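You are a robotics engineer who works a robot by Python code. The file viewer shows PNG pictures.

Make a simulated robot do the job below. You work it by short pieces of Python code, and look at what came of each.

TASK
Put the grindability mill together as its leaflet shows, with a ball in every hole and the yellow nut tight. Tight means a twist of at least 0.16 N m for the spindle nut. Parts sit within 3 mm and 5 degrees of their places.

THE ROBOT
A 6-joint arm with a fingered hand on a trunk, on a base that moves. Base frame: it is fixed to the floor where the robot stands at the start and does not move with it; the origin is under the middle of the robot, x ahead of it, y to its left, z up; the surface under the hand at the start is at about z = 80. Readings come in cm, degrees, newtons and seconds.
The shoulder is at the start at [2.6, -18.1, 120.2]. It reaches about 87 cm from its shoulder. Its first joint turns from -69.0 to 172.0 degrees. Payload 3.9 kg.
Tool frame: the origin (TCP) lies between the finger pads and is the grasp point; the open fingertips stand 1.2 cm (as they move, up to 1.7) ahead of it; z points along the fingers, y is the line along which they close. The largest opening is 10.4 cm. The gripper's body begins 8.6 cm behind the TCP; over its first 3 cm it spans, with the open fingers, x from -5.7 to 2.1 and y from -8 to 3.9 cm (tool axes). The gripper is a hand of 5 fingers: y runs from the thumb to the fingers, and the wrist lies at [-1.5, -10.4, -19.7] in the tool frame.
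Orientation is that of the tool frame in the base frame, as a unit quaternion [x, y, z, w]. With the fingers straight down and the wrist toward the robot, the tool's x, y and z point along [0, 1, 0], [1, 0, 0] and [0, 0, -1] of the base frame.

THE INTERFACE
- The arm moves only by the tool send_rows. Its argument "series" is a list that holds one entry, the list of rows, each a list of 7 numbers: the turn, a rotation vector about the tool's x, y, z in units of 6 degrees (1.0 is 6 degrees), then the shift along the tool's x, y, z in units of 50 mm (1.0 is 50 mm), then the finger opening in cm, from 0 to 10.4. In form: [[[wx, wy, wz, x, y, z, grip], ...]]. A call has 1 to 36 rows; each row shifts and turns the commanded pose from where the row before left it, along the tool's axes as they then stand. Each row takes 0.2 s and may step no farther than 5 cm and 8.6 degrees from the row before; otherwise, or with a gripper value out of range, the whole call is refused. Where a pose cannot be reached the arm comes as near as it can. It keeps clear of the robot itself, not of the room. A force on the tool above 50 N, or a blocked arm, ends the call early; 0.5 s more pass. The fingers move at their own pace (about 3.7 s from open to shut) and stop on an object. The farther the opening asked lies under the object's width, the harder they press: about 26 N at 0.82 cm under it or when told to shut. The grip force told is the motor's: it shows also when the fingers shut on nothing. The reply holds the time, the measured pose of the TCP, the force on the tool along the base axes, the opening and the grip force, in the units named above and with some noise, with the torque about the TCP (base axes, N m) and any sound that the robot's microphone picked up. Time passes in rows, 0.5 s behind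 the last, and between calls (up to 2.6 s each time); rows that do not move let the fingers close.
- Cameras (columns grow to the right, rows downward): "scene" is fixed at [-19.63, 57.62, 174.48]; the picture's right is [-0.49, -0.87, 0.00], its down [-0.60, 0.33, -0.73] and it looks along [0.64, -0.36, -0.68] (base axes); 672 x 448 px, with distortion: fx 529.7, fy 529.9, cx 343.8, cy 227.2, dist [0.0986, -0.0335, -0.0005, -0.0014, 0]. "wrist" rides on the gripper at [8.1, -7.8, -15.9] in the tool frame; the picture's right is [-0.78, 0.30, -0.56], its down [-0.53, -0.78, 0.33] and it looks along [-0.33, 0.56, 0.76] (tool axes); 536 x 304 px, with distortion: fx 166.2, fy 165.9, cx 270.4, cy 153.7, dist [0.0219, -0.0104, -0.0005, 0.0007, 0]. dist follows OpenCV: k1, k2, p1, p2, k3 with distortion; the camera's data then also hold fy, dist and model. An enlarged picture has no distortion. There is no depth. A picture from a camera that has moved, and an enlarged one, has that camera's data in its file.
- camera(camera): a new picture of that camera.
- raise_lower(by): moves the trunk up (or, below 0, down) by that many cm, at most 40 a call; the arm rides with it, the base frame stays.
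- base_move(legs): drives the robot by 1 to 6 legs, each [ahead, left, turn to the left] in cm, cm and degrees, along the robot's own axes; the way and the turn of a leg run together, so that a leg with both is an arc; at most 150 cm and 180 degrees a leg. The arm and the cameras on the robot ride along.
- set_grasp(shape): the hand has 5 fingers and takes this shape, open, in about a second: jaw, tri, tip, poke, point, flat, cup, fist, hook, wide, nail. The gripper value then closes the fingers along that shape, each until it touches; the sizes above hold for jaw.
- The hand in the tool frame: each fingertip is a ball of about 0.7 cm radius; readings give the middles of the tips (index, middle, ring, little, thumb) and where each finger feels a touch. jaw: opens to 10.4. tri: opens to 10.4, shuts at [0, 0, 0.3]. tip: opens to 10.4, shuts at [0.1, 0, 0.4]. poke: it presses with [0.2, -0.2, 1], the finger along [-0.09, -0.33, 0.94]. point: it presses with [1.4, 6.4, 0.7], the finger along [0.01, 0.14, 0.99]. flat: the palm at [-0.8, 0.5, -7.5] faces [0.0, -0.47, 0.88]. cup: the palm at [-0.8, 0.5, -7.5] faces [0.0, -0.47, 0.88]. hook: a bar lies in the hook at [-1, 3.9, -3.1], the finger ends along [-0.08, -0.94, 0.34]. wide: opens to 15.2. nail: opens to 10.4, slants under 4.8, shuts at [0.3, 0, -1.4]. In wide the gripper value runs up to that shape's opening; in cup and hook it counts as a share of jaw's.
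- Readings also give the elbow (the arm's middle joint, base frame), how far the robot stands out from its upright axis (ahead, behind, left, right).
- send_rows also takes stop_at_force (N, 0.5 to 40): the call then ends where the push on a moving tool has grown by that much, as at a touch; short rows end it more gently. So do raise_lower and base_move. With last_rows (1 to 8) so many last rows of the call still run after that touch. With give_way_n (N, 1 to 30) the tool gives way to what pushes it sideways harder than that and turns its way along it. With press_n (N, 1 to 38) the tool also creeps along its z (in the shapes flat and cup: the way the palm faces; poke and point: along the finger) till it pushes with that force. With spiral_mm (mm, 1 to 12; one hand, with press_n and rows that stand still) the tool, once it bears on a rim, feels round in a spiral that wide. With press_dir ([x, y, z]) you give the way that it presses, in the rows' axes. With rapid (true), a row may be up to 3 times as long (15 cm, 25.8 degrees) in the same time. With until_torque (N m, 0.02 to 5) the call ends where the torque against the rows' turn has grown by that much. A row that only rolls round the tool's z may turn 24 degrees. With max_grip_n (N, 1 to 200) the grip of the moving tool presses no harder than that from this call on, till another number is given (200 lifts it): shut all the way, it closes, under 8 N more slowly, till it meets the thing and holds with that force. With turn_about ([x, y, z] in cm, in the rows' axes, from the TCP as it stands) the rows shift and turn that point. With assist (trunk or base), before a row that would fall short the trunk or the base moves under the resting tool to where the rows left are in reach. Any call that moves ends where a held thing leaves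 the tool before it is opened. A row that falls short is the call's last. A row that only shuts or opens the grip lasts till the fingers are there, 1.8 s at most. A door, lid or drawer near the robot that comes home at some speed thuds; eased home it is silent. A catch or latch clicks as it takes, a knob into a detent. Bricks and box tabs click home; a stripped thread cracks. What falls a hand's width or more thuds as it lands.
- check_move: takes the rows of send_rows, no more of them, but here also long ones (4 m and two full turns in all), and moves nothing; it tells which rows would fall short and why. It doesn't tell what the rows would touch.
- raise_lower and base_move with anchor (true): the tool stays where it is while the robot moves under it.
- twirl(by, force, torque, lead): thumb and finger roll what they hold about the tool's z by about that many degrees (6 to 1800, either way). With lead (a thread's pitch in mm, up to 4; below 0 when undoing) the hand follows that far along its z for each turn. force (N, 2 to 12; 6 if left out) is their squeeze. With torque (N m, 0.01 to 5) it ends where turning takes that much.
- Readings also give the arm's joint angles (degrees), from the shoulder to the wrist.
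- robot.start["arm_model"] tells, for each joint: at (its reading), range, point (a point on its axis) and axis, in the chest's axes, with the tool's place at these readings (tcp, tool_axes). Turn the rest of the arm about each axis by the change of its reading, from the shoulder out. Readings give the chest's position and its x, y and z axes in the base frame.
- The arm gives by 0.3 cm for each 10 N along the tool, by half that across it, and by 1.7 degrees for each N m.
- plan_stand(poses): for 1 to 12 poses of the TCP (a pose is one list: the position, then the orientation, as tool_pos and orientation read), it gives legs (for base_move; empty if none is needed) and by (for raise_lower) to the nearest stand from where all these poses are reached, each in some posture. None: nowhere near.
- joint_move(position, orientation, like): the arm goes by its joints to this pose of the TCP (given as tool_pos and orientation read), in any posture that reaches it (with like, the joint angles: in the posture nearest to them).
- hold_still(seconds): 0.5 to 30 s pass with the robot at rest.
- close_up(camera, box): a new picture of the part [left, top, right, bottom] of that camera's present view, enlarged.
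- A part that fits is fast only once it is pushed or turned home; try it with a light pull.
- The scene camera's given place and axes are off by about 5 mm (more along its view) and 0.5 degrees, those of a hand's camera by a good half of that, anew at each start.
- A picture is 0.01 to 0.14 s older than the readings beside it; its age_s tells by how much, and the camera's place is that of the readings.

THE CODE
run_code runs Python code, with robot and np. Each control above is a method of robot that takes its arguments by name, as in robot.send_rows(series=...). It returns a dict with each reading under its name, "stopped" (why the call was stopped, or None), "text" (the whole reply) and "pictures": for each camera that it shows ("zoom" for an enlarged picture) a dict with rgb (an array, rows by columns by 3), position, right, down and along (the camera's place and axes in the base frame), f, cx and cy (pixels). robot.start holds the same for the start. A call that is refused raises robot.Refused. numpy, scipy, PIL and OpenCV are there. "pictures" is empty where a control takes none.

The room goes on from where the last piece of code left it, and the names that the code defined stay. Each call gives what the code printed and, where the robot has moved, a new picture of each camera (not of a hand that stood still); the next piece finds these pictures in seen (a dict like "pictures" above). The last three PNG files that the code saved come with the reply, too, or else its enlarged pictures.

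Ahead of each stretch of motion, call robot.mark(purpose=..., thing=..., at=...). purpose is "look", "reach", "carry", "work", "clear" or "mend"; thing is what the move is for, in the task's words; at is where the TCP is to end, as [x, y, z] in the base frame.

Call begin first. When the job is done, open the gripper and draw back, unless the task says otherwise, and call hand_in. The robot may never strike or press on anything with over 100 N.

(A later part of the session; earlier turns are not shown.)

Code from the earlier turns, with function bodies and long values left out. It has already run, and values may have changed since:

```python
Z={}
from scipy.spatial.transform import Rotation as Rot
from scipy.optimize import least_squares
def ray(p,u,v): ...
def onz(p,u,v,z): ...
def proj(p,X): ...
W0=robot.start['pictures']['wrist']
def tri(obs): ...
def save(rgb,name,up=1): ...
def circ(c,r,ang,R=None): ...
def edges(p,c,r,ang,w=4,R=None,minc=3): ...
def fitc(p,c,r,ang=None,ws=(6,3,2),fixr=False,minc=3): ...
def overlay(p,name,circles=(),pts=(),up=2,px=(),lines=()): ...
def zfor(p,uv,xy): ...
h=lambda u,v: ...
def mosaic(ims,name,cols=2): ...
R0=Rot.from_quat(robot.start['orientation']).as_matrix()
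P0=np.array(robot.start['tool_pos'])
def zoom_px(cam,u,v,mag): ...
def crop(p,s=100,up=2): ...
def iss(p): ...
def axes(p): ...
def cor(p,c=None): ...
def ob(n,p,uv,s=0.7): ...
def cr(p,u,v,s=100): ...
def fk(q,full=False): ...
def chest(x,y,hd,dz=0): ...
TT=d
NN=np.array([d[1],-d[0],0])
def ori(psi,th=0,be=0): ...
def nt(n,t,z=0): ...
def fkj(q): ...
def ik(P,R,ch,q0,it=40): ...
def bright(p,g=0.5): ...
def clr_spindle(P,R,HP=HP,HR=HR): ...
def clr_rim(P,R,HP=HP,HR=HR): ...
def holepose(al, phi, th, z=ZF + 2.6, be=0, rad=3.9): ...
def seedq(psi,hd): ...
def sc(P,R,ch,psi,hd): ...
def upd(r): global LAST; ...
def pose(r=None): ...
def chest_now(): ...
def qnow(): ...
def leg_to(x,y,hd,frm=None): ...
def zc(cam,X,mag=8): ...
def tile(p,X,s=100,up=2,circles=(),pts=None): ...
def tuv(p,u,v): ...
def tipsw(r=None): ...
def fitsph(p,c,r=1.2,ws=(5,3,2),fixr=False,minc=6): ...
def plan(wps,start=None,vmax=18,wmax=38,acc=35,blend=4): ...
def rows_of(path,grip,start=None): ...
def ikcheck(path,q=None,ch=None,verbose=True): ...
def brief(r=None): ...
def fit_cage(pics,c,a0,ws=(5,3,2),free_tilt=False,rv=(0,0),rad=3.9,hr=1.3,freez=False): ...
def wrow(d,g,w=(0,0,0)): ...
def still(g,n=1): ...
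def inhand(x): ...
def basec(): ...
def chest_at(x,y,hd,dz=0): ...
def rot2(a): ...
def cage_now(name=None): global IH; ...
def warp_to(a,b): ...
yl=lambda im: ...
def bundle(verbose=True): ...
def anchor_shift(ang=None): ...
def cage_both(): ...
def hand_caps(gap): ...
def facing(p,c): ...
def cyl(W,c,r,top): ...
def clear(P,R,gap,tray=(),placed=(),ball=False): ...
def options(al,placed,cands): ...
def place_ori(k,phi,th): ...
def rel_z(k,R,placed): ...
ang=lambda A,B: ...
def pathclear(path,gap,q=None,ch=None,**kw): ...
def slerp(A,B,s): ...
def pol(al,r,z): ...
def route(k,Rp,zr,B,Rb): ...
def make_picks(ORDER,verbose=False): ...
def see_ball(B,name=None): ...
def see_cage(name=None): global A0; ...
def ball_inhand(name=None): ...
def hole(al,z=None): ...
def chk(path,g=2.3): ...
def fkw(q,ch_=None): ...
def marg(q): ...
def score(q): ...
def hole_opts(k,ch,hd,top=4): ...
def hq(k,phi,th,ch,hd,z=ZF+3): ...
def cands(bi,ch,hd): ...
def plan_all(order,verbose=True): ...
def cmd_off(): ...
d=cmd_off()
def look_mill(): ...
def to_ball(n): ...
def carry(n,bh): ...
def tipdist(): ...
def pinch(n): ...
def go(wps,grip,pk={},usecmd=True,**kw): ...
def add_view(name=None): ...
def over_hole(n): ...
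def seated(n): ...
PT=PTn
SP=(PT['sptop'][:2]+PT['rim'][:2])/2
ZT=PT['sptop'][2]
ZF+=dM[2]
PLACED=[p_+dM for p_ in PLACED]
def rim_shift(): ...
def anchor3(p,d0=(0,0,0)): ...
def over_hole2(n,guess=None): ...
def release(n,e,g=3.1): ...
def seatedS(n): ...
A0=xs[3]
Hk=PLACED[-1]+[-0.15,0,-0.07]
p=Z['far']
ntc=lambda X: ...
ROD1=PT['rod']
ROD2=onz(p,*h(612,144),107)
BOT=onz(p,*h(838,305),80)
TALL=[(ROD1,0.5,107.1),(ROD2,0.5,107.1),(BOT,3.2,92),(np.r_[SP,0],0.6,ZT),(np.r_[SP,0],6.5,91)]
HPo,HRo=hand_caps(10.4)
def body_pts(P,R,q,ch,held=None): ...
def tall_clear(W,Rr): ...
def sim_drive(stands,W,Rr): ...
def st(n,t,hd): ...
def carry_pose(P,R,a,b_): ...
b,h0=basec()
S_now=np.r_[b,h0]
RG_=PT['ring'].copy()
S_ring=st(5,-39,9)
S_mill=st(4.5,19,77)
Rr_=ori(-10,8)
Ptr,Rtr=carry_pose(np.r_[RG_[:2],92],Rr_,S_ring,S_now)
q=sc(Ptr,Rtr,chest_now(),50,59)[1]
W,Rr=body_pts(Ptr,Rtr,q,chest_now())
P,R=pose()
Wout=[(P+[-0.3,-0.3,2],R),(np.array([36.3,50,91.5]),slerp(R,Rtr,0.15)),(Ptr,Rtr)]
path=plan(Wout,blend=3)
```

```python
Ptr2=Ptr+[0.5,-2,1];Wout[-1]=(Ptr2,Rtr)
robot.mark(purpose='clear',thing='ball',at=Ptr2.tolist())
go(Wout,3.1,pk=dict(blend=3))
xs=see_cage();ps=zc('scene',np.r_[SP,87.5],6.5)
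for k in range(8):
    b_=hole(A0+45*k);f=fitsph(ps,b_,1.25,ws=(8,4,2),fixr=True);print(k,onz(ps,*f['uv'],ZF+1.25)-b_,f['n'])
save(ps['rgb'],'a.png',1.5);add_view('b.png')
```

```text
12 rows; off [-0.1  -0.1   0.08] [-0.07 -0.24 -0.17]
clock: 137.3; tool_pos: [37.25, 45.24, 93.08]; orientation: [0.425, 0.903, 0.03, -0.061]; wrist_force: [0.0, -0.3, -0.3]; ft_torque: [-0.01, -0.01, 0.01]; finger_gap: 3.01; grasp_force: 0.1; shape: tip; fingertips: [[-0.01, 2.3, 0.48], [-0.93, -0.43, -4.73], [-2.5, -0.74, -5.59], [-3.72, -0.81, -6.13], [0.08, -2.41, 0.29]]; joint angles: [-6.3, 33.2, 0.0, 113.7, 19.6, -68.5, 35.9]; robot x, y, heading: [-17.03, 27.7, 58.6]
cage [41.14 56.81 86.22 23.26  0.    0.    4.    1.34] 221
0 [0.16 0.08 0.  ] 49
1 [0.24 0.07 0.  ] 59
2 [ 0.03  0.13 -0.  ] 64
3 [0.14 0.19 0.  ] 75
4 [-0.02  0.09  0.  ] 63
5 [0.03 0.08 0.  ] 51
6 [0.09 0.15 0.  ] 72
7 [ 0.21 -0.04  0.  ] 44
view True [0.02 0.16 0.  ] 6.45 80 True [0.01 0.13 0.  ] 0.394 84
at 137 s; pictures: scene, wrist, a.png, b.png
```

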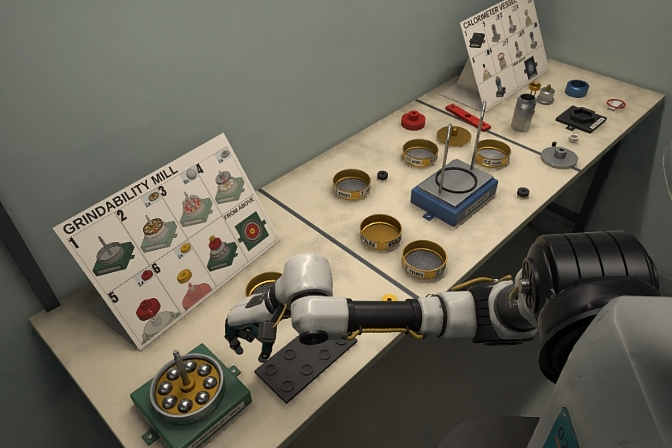

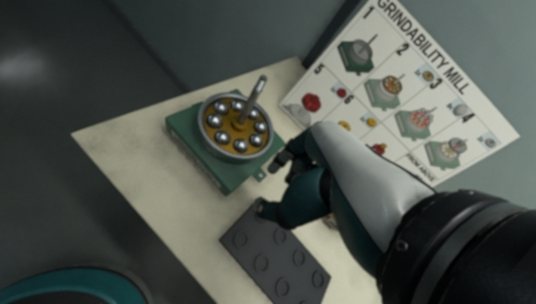

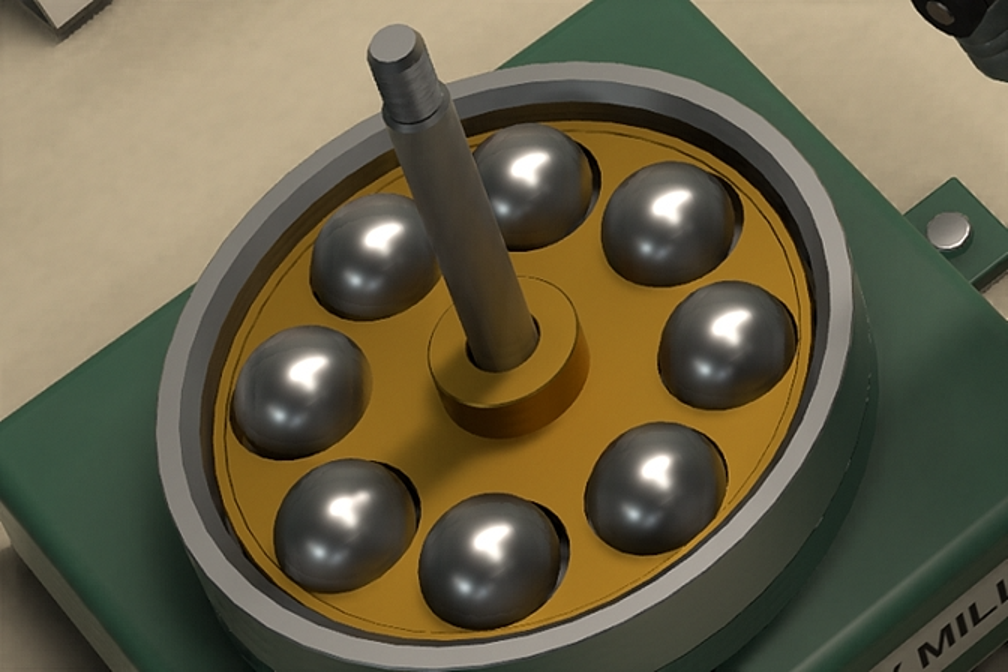

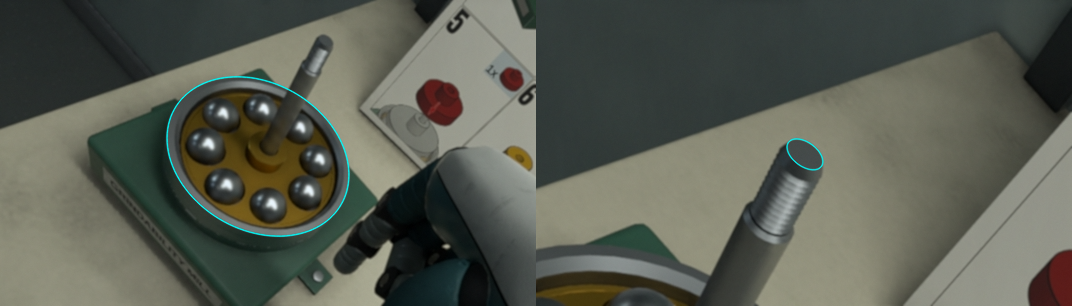

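```python
b,h0=basec();S_now=np.r_[b,h0];P,R=pose()
S_ring=st(5.5,-40.5,9.5)
W,Rr=body_pts(P,R,qnow(),chest_now());legs=sim_drive([S_now,st(-1,7,16),S_ring],W,Rr);print(carry_pose(P,R,S_now,S_ring)[0],RG_)
robot.mark(purpose='reach',thing='top ring',at=[RG_[0],RG_[1],82.7])
r=upd(robot.base_move(legs=legs));brief();print(basec())
if r['stopped'] is None:
    r=upd(robot.set_grasp(shape='tri'));brief()
pw=zc('wrist',RG_,3);overlay(pw,'a.png',[(RG_,0.67),(RG_,1.6),(RG_-[0,0,2.3],5.15)])
```

```text
legs [[-2.0, -25.2, -42.7], [9.6, -47.0, -6.5]] clear [ 7.3  6.4  9.7  7.7  2.3 19.3] base n -7.6..5.5
[ 65.36 -66.11  93.08] [ 65.46 -63.71  83.5 ]
clock: 142.8; tool_pos: [65.43, -64.96, 93.12]; orientation: [0.759, 0.647, 0.052, -0.044]; wrist_force: [0.0, -0.3, -0.1]; ft_torque: [0.0, 0.0, -0.02]; finger_gap: 3.01; grasp_force: 0.1; shape: tip; fingertips: [[-0.01, 2.3, 0.48], [-0.93, -0.43, -4.73], [-2.5, -0.74, -5.59], [-3.62, -0.79, -6.22], [0.08, -2.41, 0.29]]; joint angles: [-6.2, 33.0, 0.0, 113.7, 19.5, -68.6, 35.8]; robot x, y, heading: [16.78, -36.31, 10.3]
(array([ 16.42, -36.6 ]), np.float64(10.096268019115668))
clock: 143.7; tool_pos: [65.36, -65.2, 93.12]; orientation: [0.76, 0.646, 0.052, -0.045]; wrist_force: [-0.1, -0.2, -0.5]; ft_torque: [0.0, 0.01, -0.06]; finger_gap: 9.42; grasp_force: 0.1; shape: tri; fingertips: [[0.8, 5.73, 0.34], [-0.93, 5.23, 0.51], [-2.5, -0.74, -5.59], [-3.62, -0.79, -6.22], [0.05, -5.89, 0.2]]; joint angles: [-6.2, 33.2, 0.0, 113.6, 19.7, -68.5, 35.9]; robot x, y, heading: [16.78, -36.3, 10.3]
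at 144 s; pictures: scene, wrist, a.png
```

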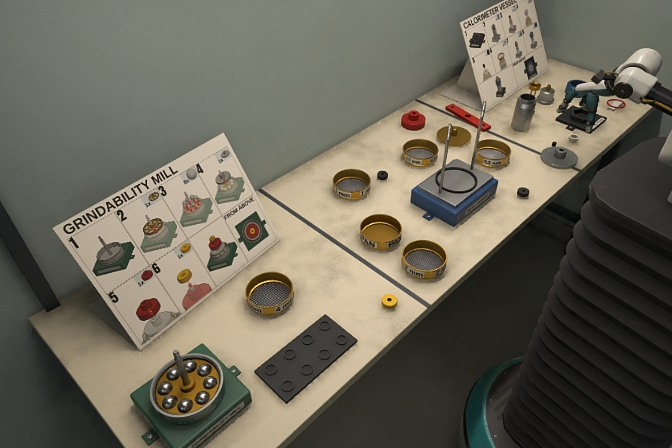

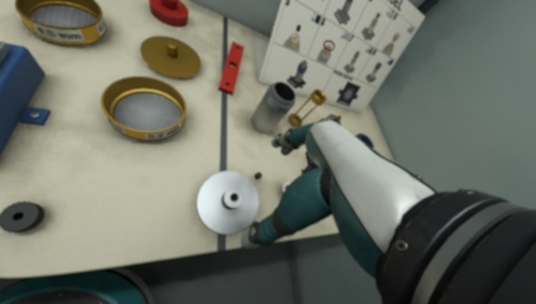

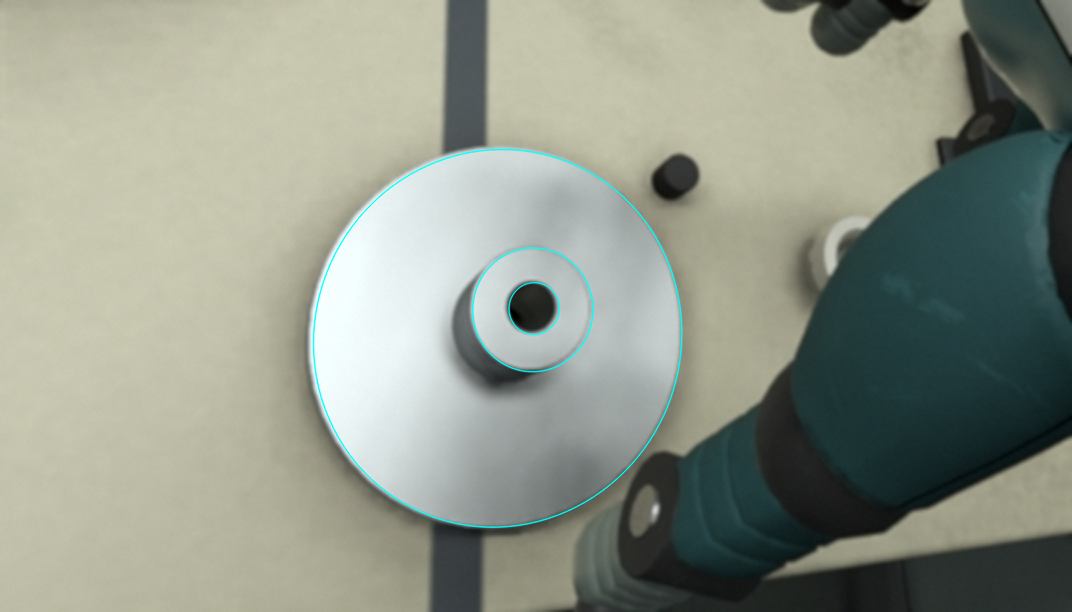

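```python
for c,r_ in [(RG_,0.66),(RG_,1.6),(RG_-[0,0,2.3],5.2)]:
    f=fitc(pw,c,r_,ws=(3,2));print(f['c'],f['r'],f['n'])
f=fitc(pw,RG_,0.66,ws=(3,2));ob('ring',pw,f['uv'],.4);RGs=f['c'].copy()
TP=np.array([0.0,-0.05,0.36]);Rr_=ori(-10,8);Pg=np.r_[RGs[:2],82.3]-Rr_@TP
r=go([(Pg+[0,0,4.5],Rr_,6),(Pg,Rr_,4)],5.0,pk=dict(acc=16))
tw=tipsw();print(tw[[0,1,4]])
pw=zc('wrist',RG_,4);f=fitc(pw,RGs,0.66,ws=(8,4,2));print(f['c'],f['r'],f['n']);P,R=pose();print('hub in tool',R.T@(np.r_[f['c'][:2],82.3]-P))
overlay(pw,'a.png',[(f['c'],0.66),(f['c'],1.6)],tw[[0,1,4]]);ps=zc('scene',RG_,10);overlay(ps,'b.png',pts=tw[[0,1,4]],up=1.5)
```

```text
[ 65.48 -63.63  83.5 ] 0.6503094368547997 90
[ 65.44 -63.6   83.5 ] 1.5338294177432734 78
[ 65.46 -63.62  81.2 ] 5.168597816162244 90
13 rows; off [-0.21 -0.06 -0.04] [0.06 0.1  0.41]
clock: 147.1; tool_pos: [65.31, -63.75, 82.62]; orientation: [0.762, 0.644, 0.053, -0.046]; wrist_force: [0.2, 0.3, -0.7]; ft_torque: [-0.04, -0.01, 0.05]; finger_gap: 5.04; grasp_force: 0.0; shape: tri; fingertips: [[0.9, 3.19, 0.47], [-0.9, 3.15, 0.41], [-2.53, -0.72, -5.46], [-3.64, -0.84, -6.1], [0.03, -3.28, 0.33]]; joint angles: [-5.4, 20.7, 0.0, 97.5, 11.6, -54.9, 27.7]; robot x, y, heading: [16.78, -36.3, 10.3]
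[[ 68.61 -63.34  82.27]
 [ 68.28 -65.1   82.08]
 [ 62.09 -63.13  82.3 ]]
[ 65.38 -63.67  83.5 ] 0.6587913301615463 90
hub in tool [0.04 0.05 0.33]
at 147 s; pictures: scene, wrist, a.png, b.png
```

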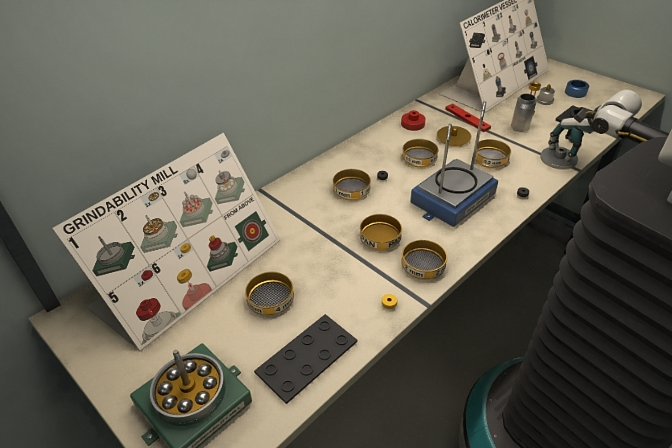

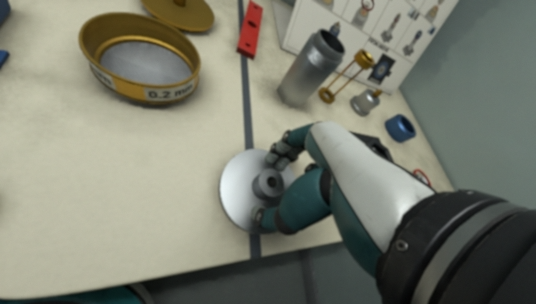

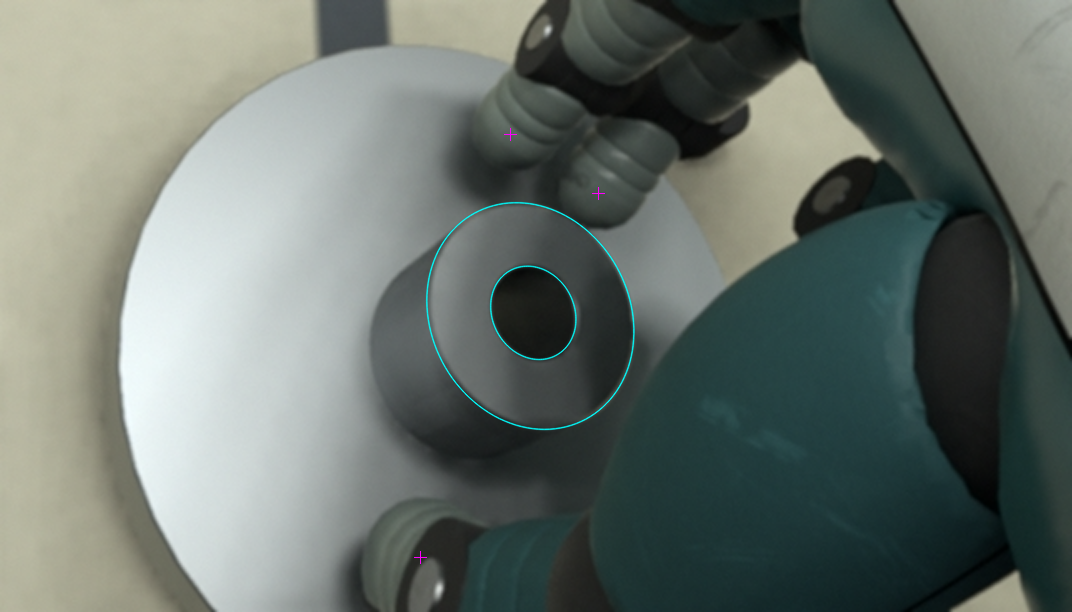

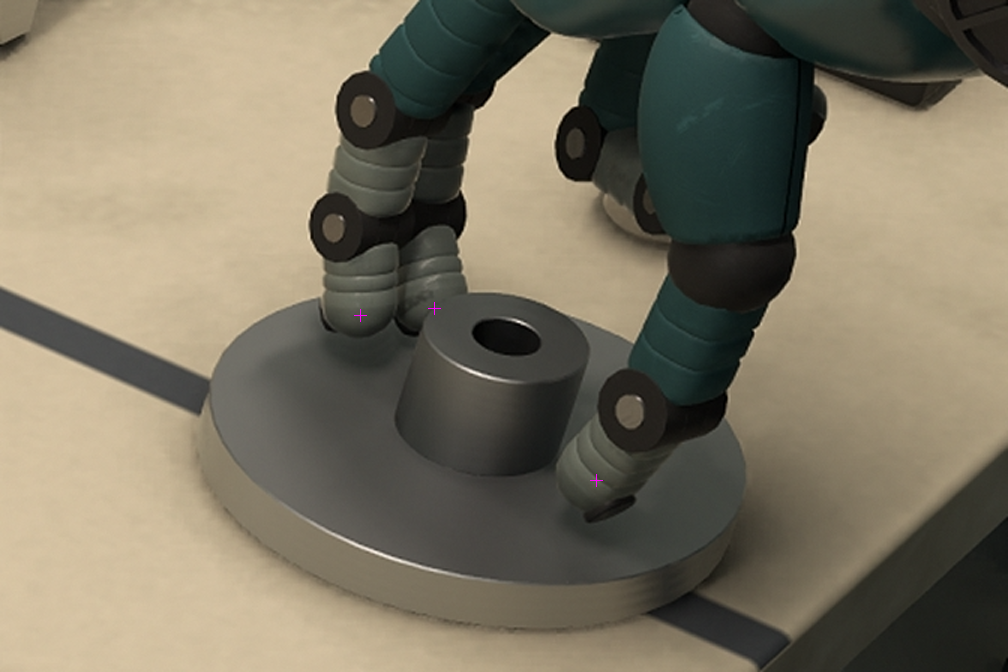

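```python
def fit_part(pics,model,c,rv=(0,0),ws=(6,4,2,2),minc=6,prior=None):
    """model: [(dz, r, angles or None)] circles about the axis through c (top of bore)"""
    x=np.r_[c,rv].astype(float);x0=x.copy()
    def circles(x):
        R=Rot.from_rotvec(np.radians([x[3],x[4],0])).as_matrix();return [(x[:3]+R@[0,0,m[0]],m[1],R) for m in model]
    for w in ws:
        E=[]
        for p in pics:
            for k,(cc,r,R) in enumerate(circles(x)):
                b=np.degrees(np.arctan2(*(p['position']-cc)[1::-1]));a=np.arange(0,360,4.) if model[k][2] is None else b+model[k][2]
                e=edges(p,cc,r,a,w,R,minc=minc)
                if len(e): E.append((k,p['position'],np.array([ray(p,*uv)[1] for uv in e]),np.linalg.norm(cc-p['position'])/p['f']))
        def f(x):
            C=circles(x);r=[]
            for k,o,D,px in E:
                cc,rr,R=C[k];n=R[:,2];P=o+D*(((cc-o)@n)/(D@n))[:,None];r.append((np.linalg.norm(P-cc,axis=1)-rr)/px)
            return np.concatenate(r+[(x-x0)/[1,1,1,10,10]])
        x=least_squares(f,x,loss='cauchy',f_scale=0.8 if w<5 else 2).x
    return x,circles(x),(np.abs(f(x))<1.2).sum()
RING=[(0,0.66,None),(-2.33,5.19,np.arange(85,276,3.)),(-3.47,5.19,np.arange(-65,66,3.))]
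def part_now(model,name=None,mag=2.7):
    global PH
    P,R=pose();c=P+R@PH[0];n=R@PH[1];p=zc('wrist',c-[0,0,1.5],mag)
    f=fitc(p,c,model[0][1],ws=(10,5,3));x,C,m=fit_part([p],model,f['c'],np.degrees([-n[1],n[0]]))
    PH=(R.T@(x[:3]-P),R.T@C[0][2][:,2]);print('part',x,m,'in hand',PH[0],np.round(PH[1],3).tolist())
    if name: overlay(p,name,C,tipsw()[[0,1,4]])
    return x,p
P,R=pose();PH=(R.T@(f['c']-P),R.T@[0,0,1.]);part_now(RING)
r=upd(robot.send_rows(series=[still(0,3)],max_grip_n=26));brief();part_now(RING)
robot.mark(purpose='carry',thing='top ring',at=[SP[0],SP[1],90.1])
P,R=pose();r=go([(P+[0,0,2.0],R,3)],0,pk=dict(acc=10));part_now(RING,'a.png');ps=zc('scene',RG_,10);overlay(ps,'b.png',up=1.5)
```

```text
part [ 65.4  -63.69  83.46  -0.08  -0.01] 149 in hand [ 0.19  0.08 -0.82] [0.141, -0.002, -0.99]
clock: 149.5; tool_pos: [65.33, -63.79, 82.62]; orientation: [0.762, 0.644, 0.053, -0.045]; wrist_force: [1.3, -1.4, 0.6]; mean force: [0.61, -0.28, 0.03]; ft_torque: [-0.01, -0.04, 0.0]; finger_gap: 2.08; grasp_force: 26.1; shape: tri; fingertips: [[0.96, 1.8, 0.34], [-0.89, 1.95, 0.38], [-2.44, -0.69, -6.38], [-3.64, -0.77, -6.91], [0.0, -1.91, 0.25]]; touch: [[0.7, 1.52, 0.38], [-0.73, 1.52, 0.51], -, -, [-0.06, -1.45, 0.26]]; joint angles: [-5.4, 20.7, 0.0, 97.5, 11.5, -54.8, 27.7]; robot x, y, heading: [16.78, -36.3, 10.3]
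part [ 65.66 -63.87  83.01  -0.1   -1.59] 140 in hand [ 0.03  0.33 -0.39] [0.136, -0.028, -0.99]
5 rows; off [-0.12 -0.05 -0.09] [0.01 0.16 0.01]
clock: 150.8; tool_pos: [65.21, -63.84, 84.53]; orientation: [0.762, 0.644, 0.052, -0.046]; wrist_force: [0.7, -1.3, -7.1]; ft_torque: [-0.04, -0.03, -0.03]; finger_gap: 2.05; grasp_force: 26.6; shape: tri; fingertips: [[0.97, 1.87, 0.44], [-0.86, 1.8, 0.4], [-2.47, -0.51, -6.55], [-3.63, -0.63, -7.01], [0.0, -1.91, 0.25]]; touch: [[0.63, 1.51, 0.41], [-0.63, 1.39, 0.45], -, -, [0.02, -1.58, 0.3]]; joint angles: [-5.8, 22.2, 0.0, 101.1, 12.3, -58.0, 29.0]; robot x, y, heading: [16.78, -36.3, 10.3]
part [ 65.71 -63.95  84.62   1.41  -2.63] 143 in hand [-0.02  0.51 -0.09] [0.107, -0.044, -0.993]
at 151 s; pictures: scene, wrist, a.png, b.png
```

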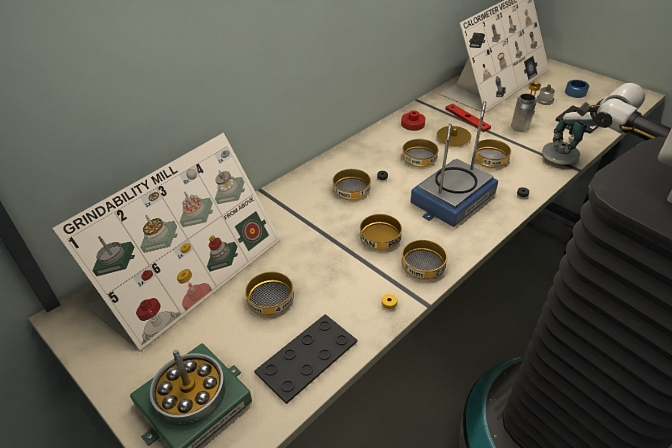

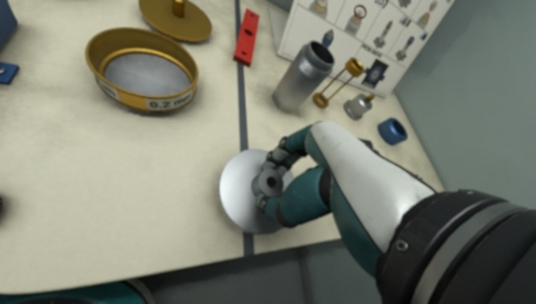

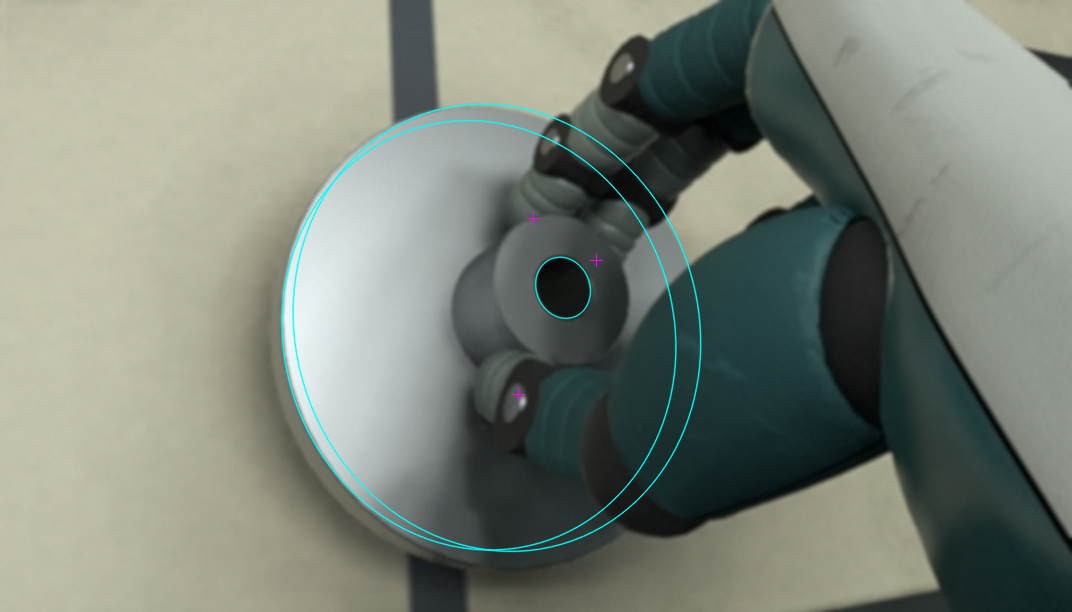

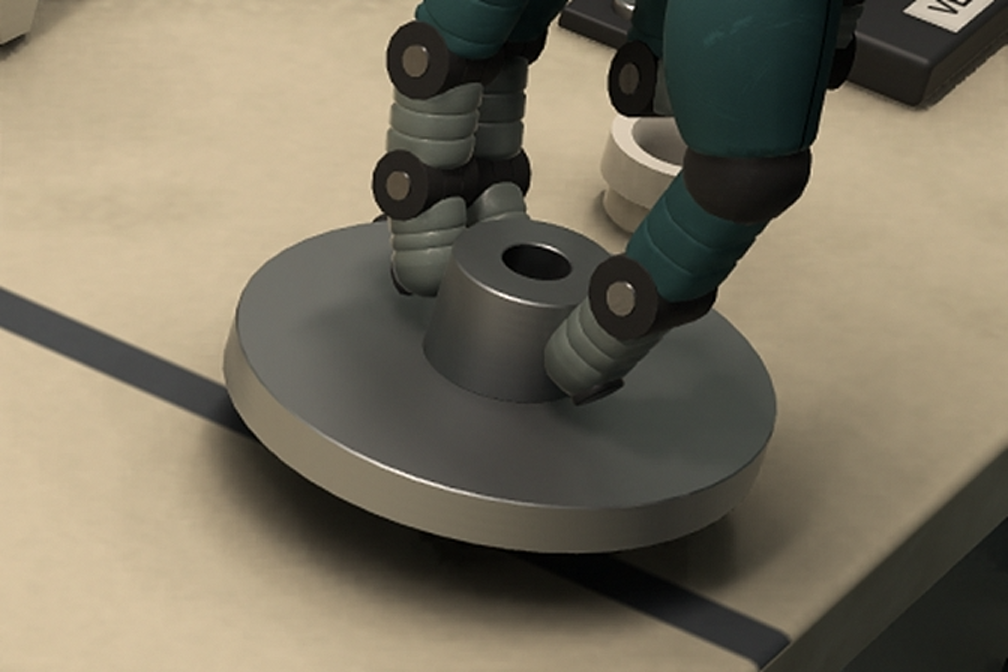

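```python
RING=[(0,0.66,None),(-0.03,1.57,None),(-2.3,1.6,np.arange(-70,71,5.)),(-2.33,5.19,np.arange(0,360,3.)),(-3.47,5.19,np.arange(-65,66,3.))]
def best_fit(pics,model,c,rv,spread=0.25):
    o=pics[0]['position'];d=(c-o)/np.linalg.norm(c-o);out=[]
    for s in (-spread,0,spread):
        for dr in ((0,0),(2,0),(-2,0),(0,2),(0,-2)):
            x,C,m=fit_part(pics,model,c+s*d,np.array(rv)+dr,ws=(3,2,2));out.append((m,x,C))
    m,x,C=max(out,key=lambda t:t[0]);return x,C,m
def part_now(model,name=None,scene=None,mag=2.7,shift=None):
    global PH
    P,R=pose();c=P+R@PH[0];n=R@PH[1];p=zc('wrist',c-[0,0,1.5],mag)
    c=fitc(p,c,model[0][1],ws=(10,5,3))['c'];sh=np.zeros(3) if shift is None else shift
    p['position']=p['position']-sh;c=c-sh
    x,C,m=best_fit([p],model,c,np.degrees([-n[1],n[0]]));print('hand camera',x,m)
    if scene:
        ps=zc('scene',x[:3]-[0,0,1.5],scene);f=fitc(ps,x[:3],model[0][1],ws=(10,5,3));X,res=tri([(p,*proj(p,x[:3])[0]),(ps,*f['uv'])]);print('bore by both',X,res,f['n'])
        q=dict(ps);q['position']=ps['position']+(X-(lambda o,d:o+d*((X-o)@d))(*ray(ps,*f['uv'])))*2
        x,C,m=best_fit([p,q],model,X,x[3:],0.05);print('both',x,m);overlay(q,'b.png',C,up=1.5)
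    PH=(R.T@(x[:3]+sh-P),R.T@C[0][2][:,2]);print('in hand',PH[0],np.round(PH[1],3).tolist())
    if name: overlay(p,name,C)
    return x
PH=(np.array([0.19,0.08,-0.7]),np.array([0.141,-0.002,-0.99]));x=part_now(RING,'a.png',scene=10)
```

```text
hand camera [ 65.45 -63.69  85.25   0.92   0.45] 293
bore by both [ 65.35 -63.66  85.39] [0.05 0.05] 90
both [ 65.41 -63.66  85.39   0.8    0.46] 458
in hand [ 0.33  0.16 -0.83] [0.126, 0.007, -0.992]
at 151 s; pictures: b.png, a.png
```

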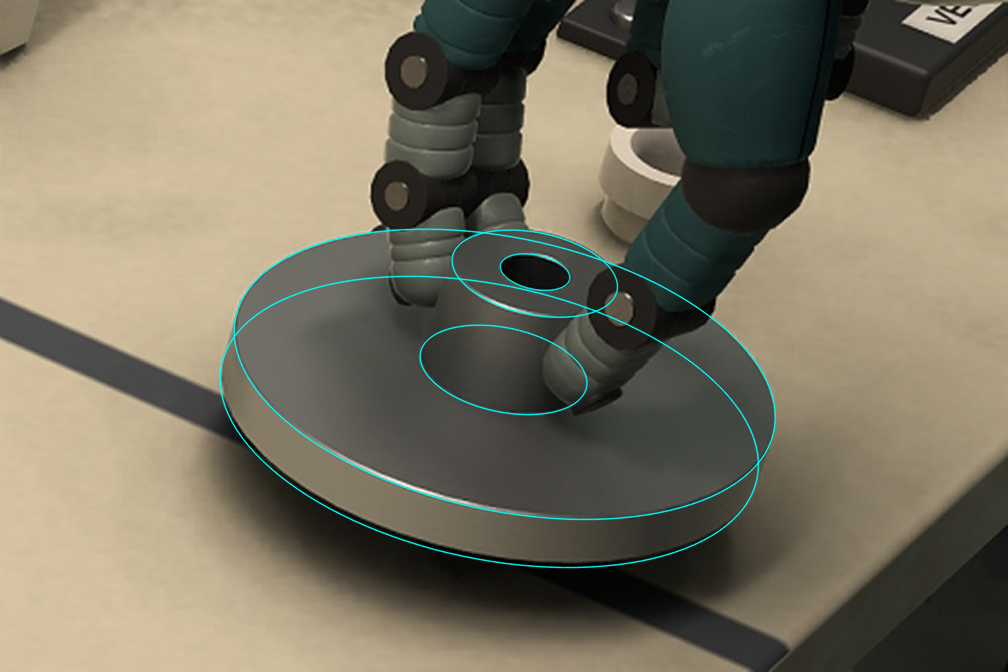

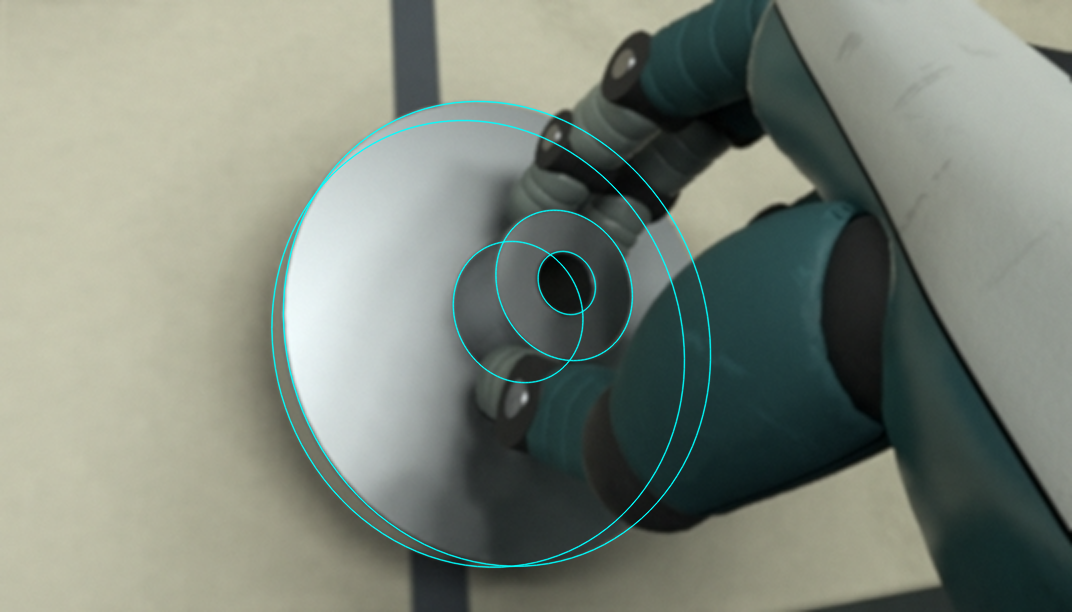

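```python
P,R=pose();b,h0=basec();S_now=np.r_[b,h0]
S_mill=st(5,18.5,73)
Pm,_=carry_pose(np.r_[SP+[2.0,-3.0],102.8],R,S_mill,S_now);print(Pm,ntc(Pm))
q=sc(Pm,R,chest_now(),0,10)[1];W,Rr=body_pts(Pm,R,q,chest_now(),held=(5.2,2.7))
for mid in ([st(0,6,17)],[st(1,8,18)],[st(2,10,18)]): legs=sim_drive([S_now]+mid+[S_mill],W,Rr)
Rm=carry_pose(Pm,R,S_now,S_mill)[1]
for z in (90,101): print(np.round(sc(np.r_[SP,z],Rm,chest_at(*S_mill),55,73)[1]))
```

```text
[ 67.3  -59.96 102.8 ] [ 47.6 -76.6 102.8]
legs [[-7.8, 45.9, 6.9], [10.8, 8.9, 56.0]] clear [ 2.8  2.1 13.4  2.8  8.9 14.2] base n 0.0..5.4
legs [[-6.5, 48.0, 7.9], [8.9, 7.5, 55.0]] clear [ 1.3  1.1 13.4  2.8  8.9 14.1] base n 1.0..5.5
legs [[-5.6, 50.0, 7.9], [7.0, 6.2, 55.0]] clear [ 0.5  0.7 13.4  2.8  8.9 14. ] base n 2.0..5.5
[  5.  10. 103.   3. -71.  25.]
[ 13.  13. 115.   6. -91.  26.]
at 151 s; pictures: none, as the robot has not moved
```

```python
S_mill=st(4.5,18,76)
Pm,_=carry_pose(np.r_[SP+[2.0,-3.0],103],R,S_mill,S_now);print(Pm,ntc(Pm))
q=sc(Pm,R,chest_now(),0,10)[1];W,Rr=body_pts(Pm,R,q,chest_now(),held=(5.2,2.7))
mid=st(-0.5,8,15.5);legs=sim_drive([S_now,mid,S_mill],W,Rr)
```

```text
[ 66.73 -62.64 103.  ] [ 46.3 -79.  103. ]
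legs [[-9.0, 47.7, 5.4], [9.7, 6.6, 60.5]] clear [ 5.3  4.3 13.3  3.   9.1 14.3] base n -0.5..5.4
at 151 s; pictures: none, as the robot has not moved
```

```python
Pm=Pm+[-0.4,-0.4,0];mid=st(-0.5,8,13.5)
r=go([(Pm,R)],0,pk=dict(vmax=13,acc=16),usecmd=False)
ph=PH;x=part_now(RING);assert r['stopped'] is None and np.linalg.norm(PH[0]-ph[0])<0.35
P,R=pose();W,Rr=body_pts(P,R,qnow(),chest_now(),held=(5.2,2.7));legs=sim_drive([S_now,mid,S_mill],W,Rr)
pw=zc('wrist',PT['weight'],8);f=fitc(pw,PT['weight'],0.66,ws=(6,4,2));print(f['c'],f['r'],f['n']);WOB=(pw,f);overlay(pw,'c.png',[(f['c'],f['r']),(f['c'],1.7),(f['c']-[0,0,2],4.0),(f['c']-[0,0,4.1],4.0)],up=1.5)
r=upd(robot.base_move(legs=legs));brief();print(basec())
d,f,pw=rim_shift();print(d,f['r'],f['n'])
x=part_now(RING,'a.png',scene=5.5,shift=d)
```

```text
12 rows; off [0.07 0.05 0.29] [-0.  0. -0.]
clock: 154.0; tool_pos: [66.4, -62.99, 103.29]; orientation: [0.762, 0.644, 0.052, -0.046]; wrist_force: [-0.2, 0.4, -8.0]; ft_torque: [-0.02, 0.0, 0.04]; finger_gap: 2.05; grasp_force: 25.9; shape: tri; fingertips: [[0.97, 1.87, 0.44], [-0.86, 1.8, 0.4], [-2.47, -0.51, -6.55], [-3.63, -0.63, -7.01], [0.0, -1.91, 0.25]]; touch: [[0.55, 1.53, 0.41], [-0.71, 1.51, 0.44], -, -, [0.12, -1.49, 0.35]]; joint angles: [3.1, 36.4, 0.0, 124.3, 24.1, -86.8, 40.3]; robot x, y, heading: [16.78, -36.3, 10.3]
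hand camera [ 66.35 -62.99 103.82   0.84   0.46] 299
in hand [ 0.07 -0.06 -0.53] [0.125, 0.007, -0.992]
Traceback (most recent call last):
  File "code79", line 4, in <module>
    ph=PH;x=part_now(RING);assert r['stopped'] is None and np.linalg.norm(PH[0]-ph[0])<0.35
                                  ^^^^^^^^^^^^^^^^^^^^^^^^^^^^^^^^^^^^^^^^^^^^^^^^^^^^^^^^^
AssertionError
at 154 s; pictures: scene, wrist, 520_zoom.png
```

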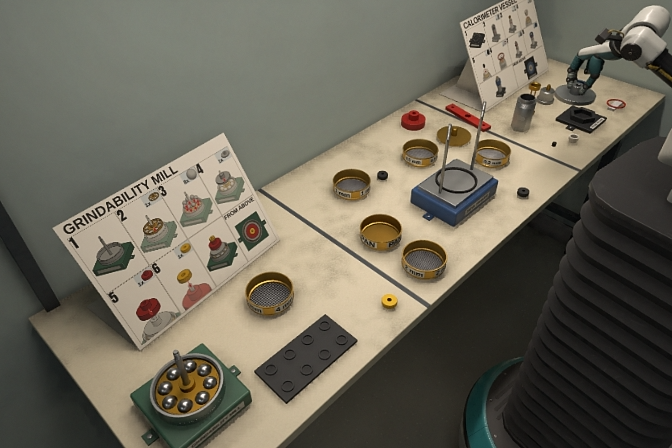

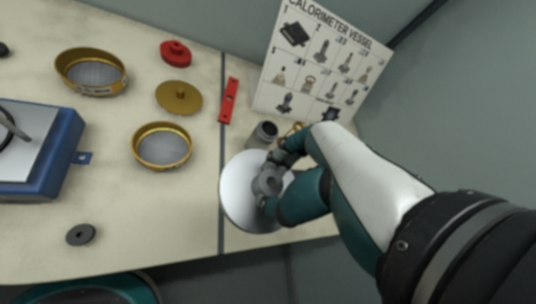

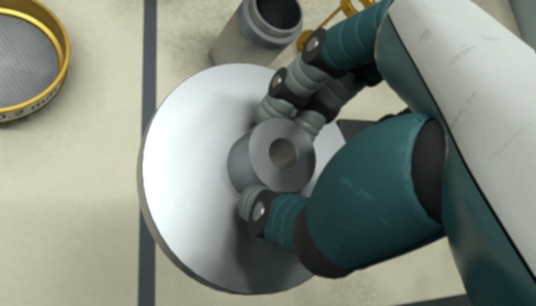

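```python
CAM_T=R0.T@(W0['position']-P0)
def pose_cam():
    p=robot.camera(camera='wrist')['pictures']['wrist'];R=pose()[1];return p['position']-R@CAM_T
print(pose_cam()-pose()[0],cmd_off())
P,R=pose();W,Rr=body_pts(P,R,qnow(),chest_now(),held=(5.2,2.7));legs=sim_drive([S_now,mid,S_mill],W,Rr)
pw=zc('wrist',PT['weight'],8);f=fitc(pw,PT['weight'],0.66,ws=(6,4,2));print(f['c'],f['r'],f['n']);WOB=(pw,f);overlay(pw,'c.png',[(f['c'],f['r']),(f['c'],1.7),(f['c']-[0,0,2],4.0),(f['c']-[0,0,4.1],4.0)],up=1.5)
r=upd(robot.base_move(legs=legs));brief();print(basec())
d,f,pw=rim_shift();print(d,f['r'],f['n'])
x=part_now(RING,'a.png',scene=5.5,shift=d);print(pose_cam()-pose()[0],cmd_off())
```

```text
[-0.13 -0.08 -0.06] [-0.03 -0.1  -0.17]
legs [[-9.9, 47.5, 3.4], [9.6, 6.8, 62.5]] clear [ 7.1  5.9 13.7  3.4  9.4 14.5] base n -0.5..5.4
[103.92 -37.34  84.08] 0.6431138574435774 90
clock: 160.1; tool_pos: [44.81, 52.75, 103.2]; orientation: [0.3, 0.951, 0.019, -0.066]; wrist_force: [0.5, 0.6, -9.0]; ft_torque: [-0.03, -0.02, 0.02]; finger_gap: 2.05; grasp_force: 25.6; shape: tri; fingertips: [[0.97, 1.87, 0.44], [-0.86, 1.8, 0.4], [-2.47, -0.51, -6.55], [-3.63, -0.63, -7.01], [0.0, -1.91, 0.25]]; touch: [[0.6, 1.44, 0.32], [-0.69, 1.42, 0.51], -, -, [0.12, -1.51, 0.34]]; joint angles: [3.2, 36.2, 0.0, 124.2, 23.9, -87.0, 40.2]; robot x, y, heading: [-0.37, 19.44, 74.6]
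(array([-0.18, 19.04]), np.float64(74.6865895523897))
[0.   0.11 0.  ] 6.462252919637637 60
hand camera [ 44.68  52.88 103.65   0.42   0.63] 284
bore by both [ 44.62  52.87 103.79] [0.02 0.02] 88
both [ 44.67  52.85 103.73   0.36   1.18] 515
in hand [ 0.31  0.09 -0.49] [0.117, 0.003, -0.993]
[-0.04  0.17 -0.08] [-0.06 -0.04 -0.01]
at 160 s; pictures: scene, wrist, c.png, b.png, a.png
```

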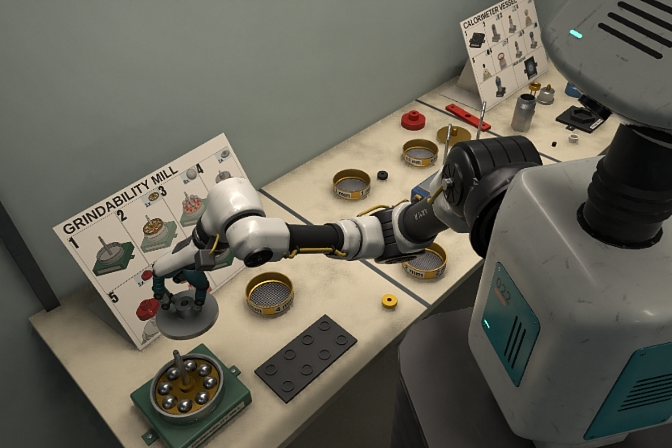

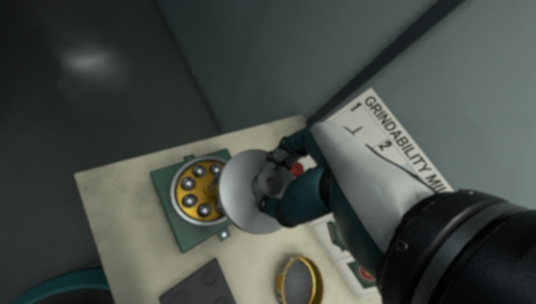

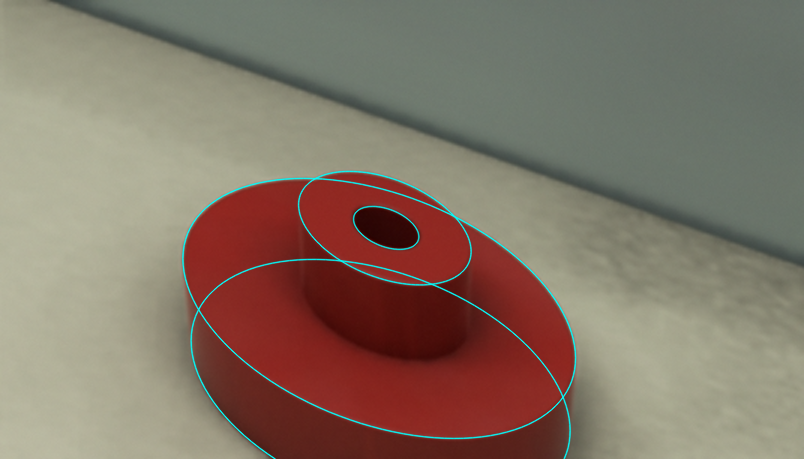

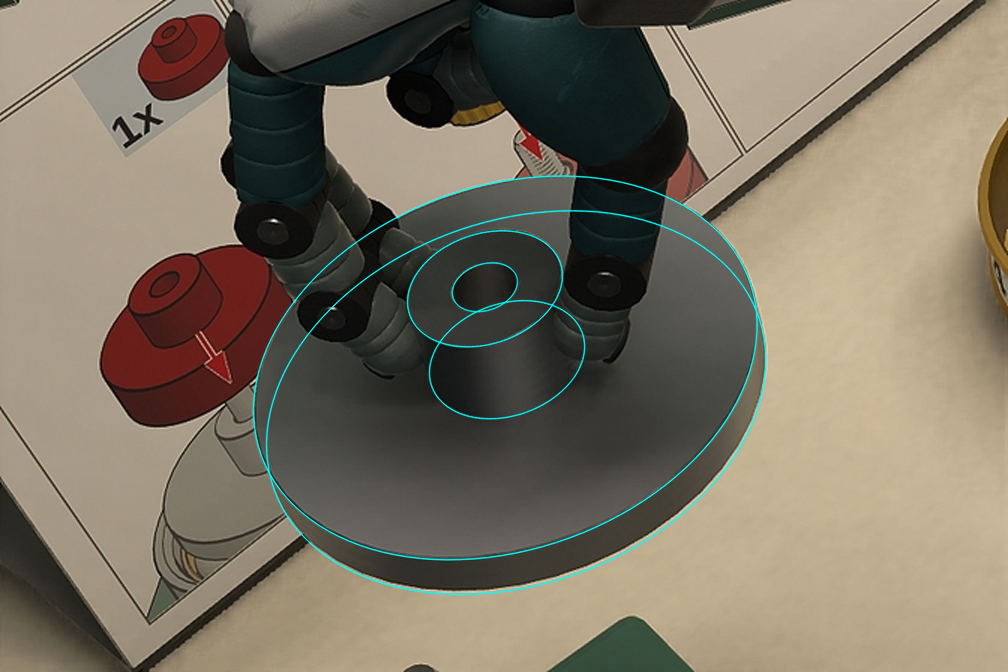

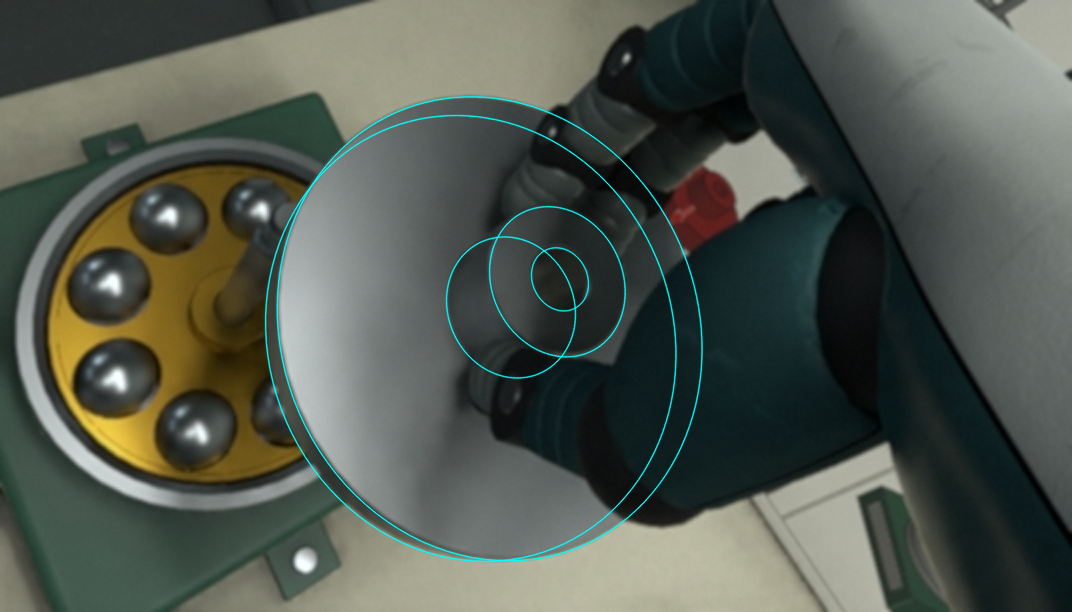

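```python
ob('weight',WOB[0],WOB[1]['uv'],.5)
def align_over(x,ztop,tilt):
    P,R=pose();Rfix=Rot.from_rotvec(-np.radians([tilt[0],tilt[1],0])).as_matrix();Pn=np.r_[SP,ztop]+Rfix@(P-x[:3]);Rn=Rfix@R
    return go([(Pn+[0,0,0.9],Rn),(Pn,Rn,3)],0.0,pk=dict(vmax=7,acc=12),usecmd=False)
align_over(x,ZT+3.5+0.7,(0.4,0.9))
d,f,pw=rim_shift();print(d,f['r'],f['n']);overlay(pw,'c.png',[(f['c'],f['r'])],up=1)
x=part_now(RING,'a.png',scene=5.5,shift=d);print('to spindle',SP-x[:2])
```

```text
8 rows; off [-0.04  0.01 -0.01] [ 0.34 -0.05  0.  ]
clock: 162.0; tool_pos: [41.22, 56.71, 100.72]; orientation: [0.3, 0.952, 0.021, -0.058]; wrist_force: [-0.3, -0.2, -8.6]; ft_torque: [-0.01, 0.05, 0.01]; finger_gap: 2.05; grasp_force: 26.4; shape: tri; fingertips: [[0.97, 1.87, 0.44], [-0.86, 1.8, 0.4], [-2.47, -0.51, -6.55], [-3.63, -0.63, -7.01], [0.14, -2.01, 0.29]]; touch: [[0.66, 1.48, 0.36], [-0.7, 1.5, 0.56], -, -, [0.11, -1.52, 0.26]]; joint angles: [10.3, 15.8, 0.0, 117.4, 7.6, -90.3, 27.0]; robot x, y, heading: [-0.37, 19.43, 74.6]
[-0.02  0.13  0.  ] 6.478199125473939 50
hand camera [ 41.12  56.86 101.3   -0.41   0.16] 251
bore by both [ 41.03  56.82 101.42] [0.02 0.02] 85
both [ 41.11  56.84 101.36  -0.19   0.44] 474
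in hand [ 0.33  0.14 -0.6 ] [0.119, 0.012, -0.993]
to spindle [-0.01 -0.03]
at 162 s; pictures: scene, wrist, c.png, b.png, a.png
```

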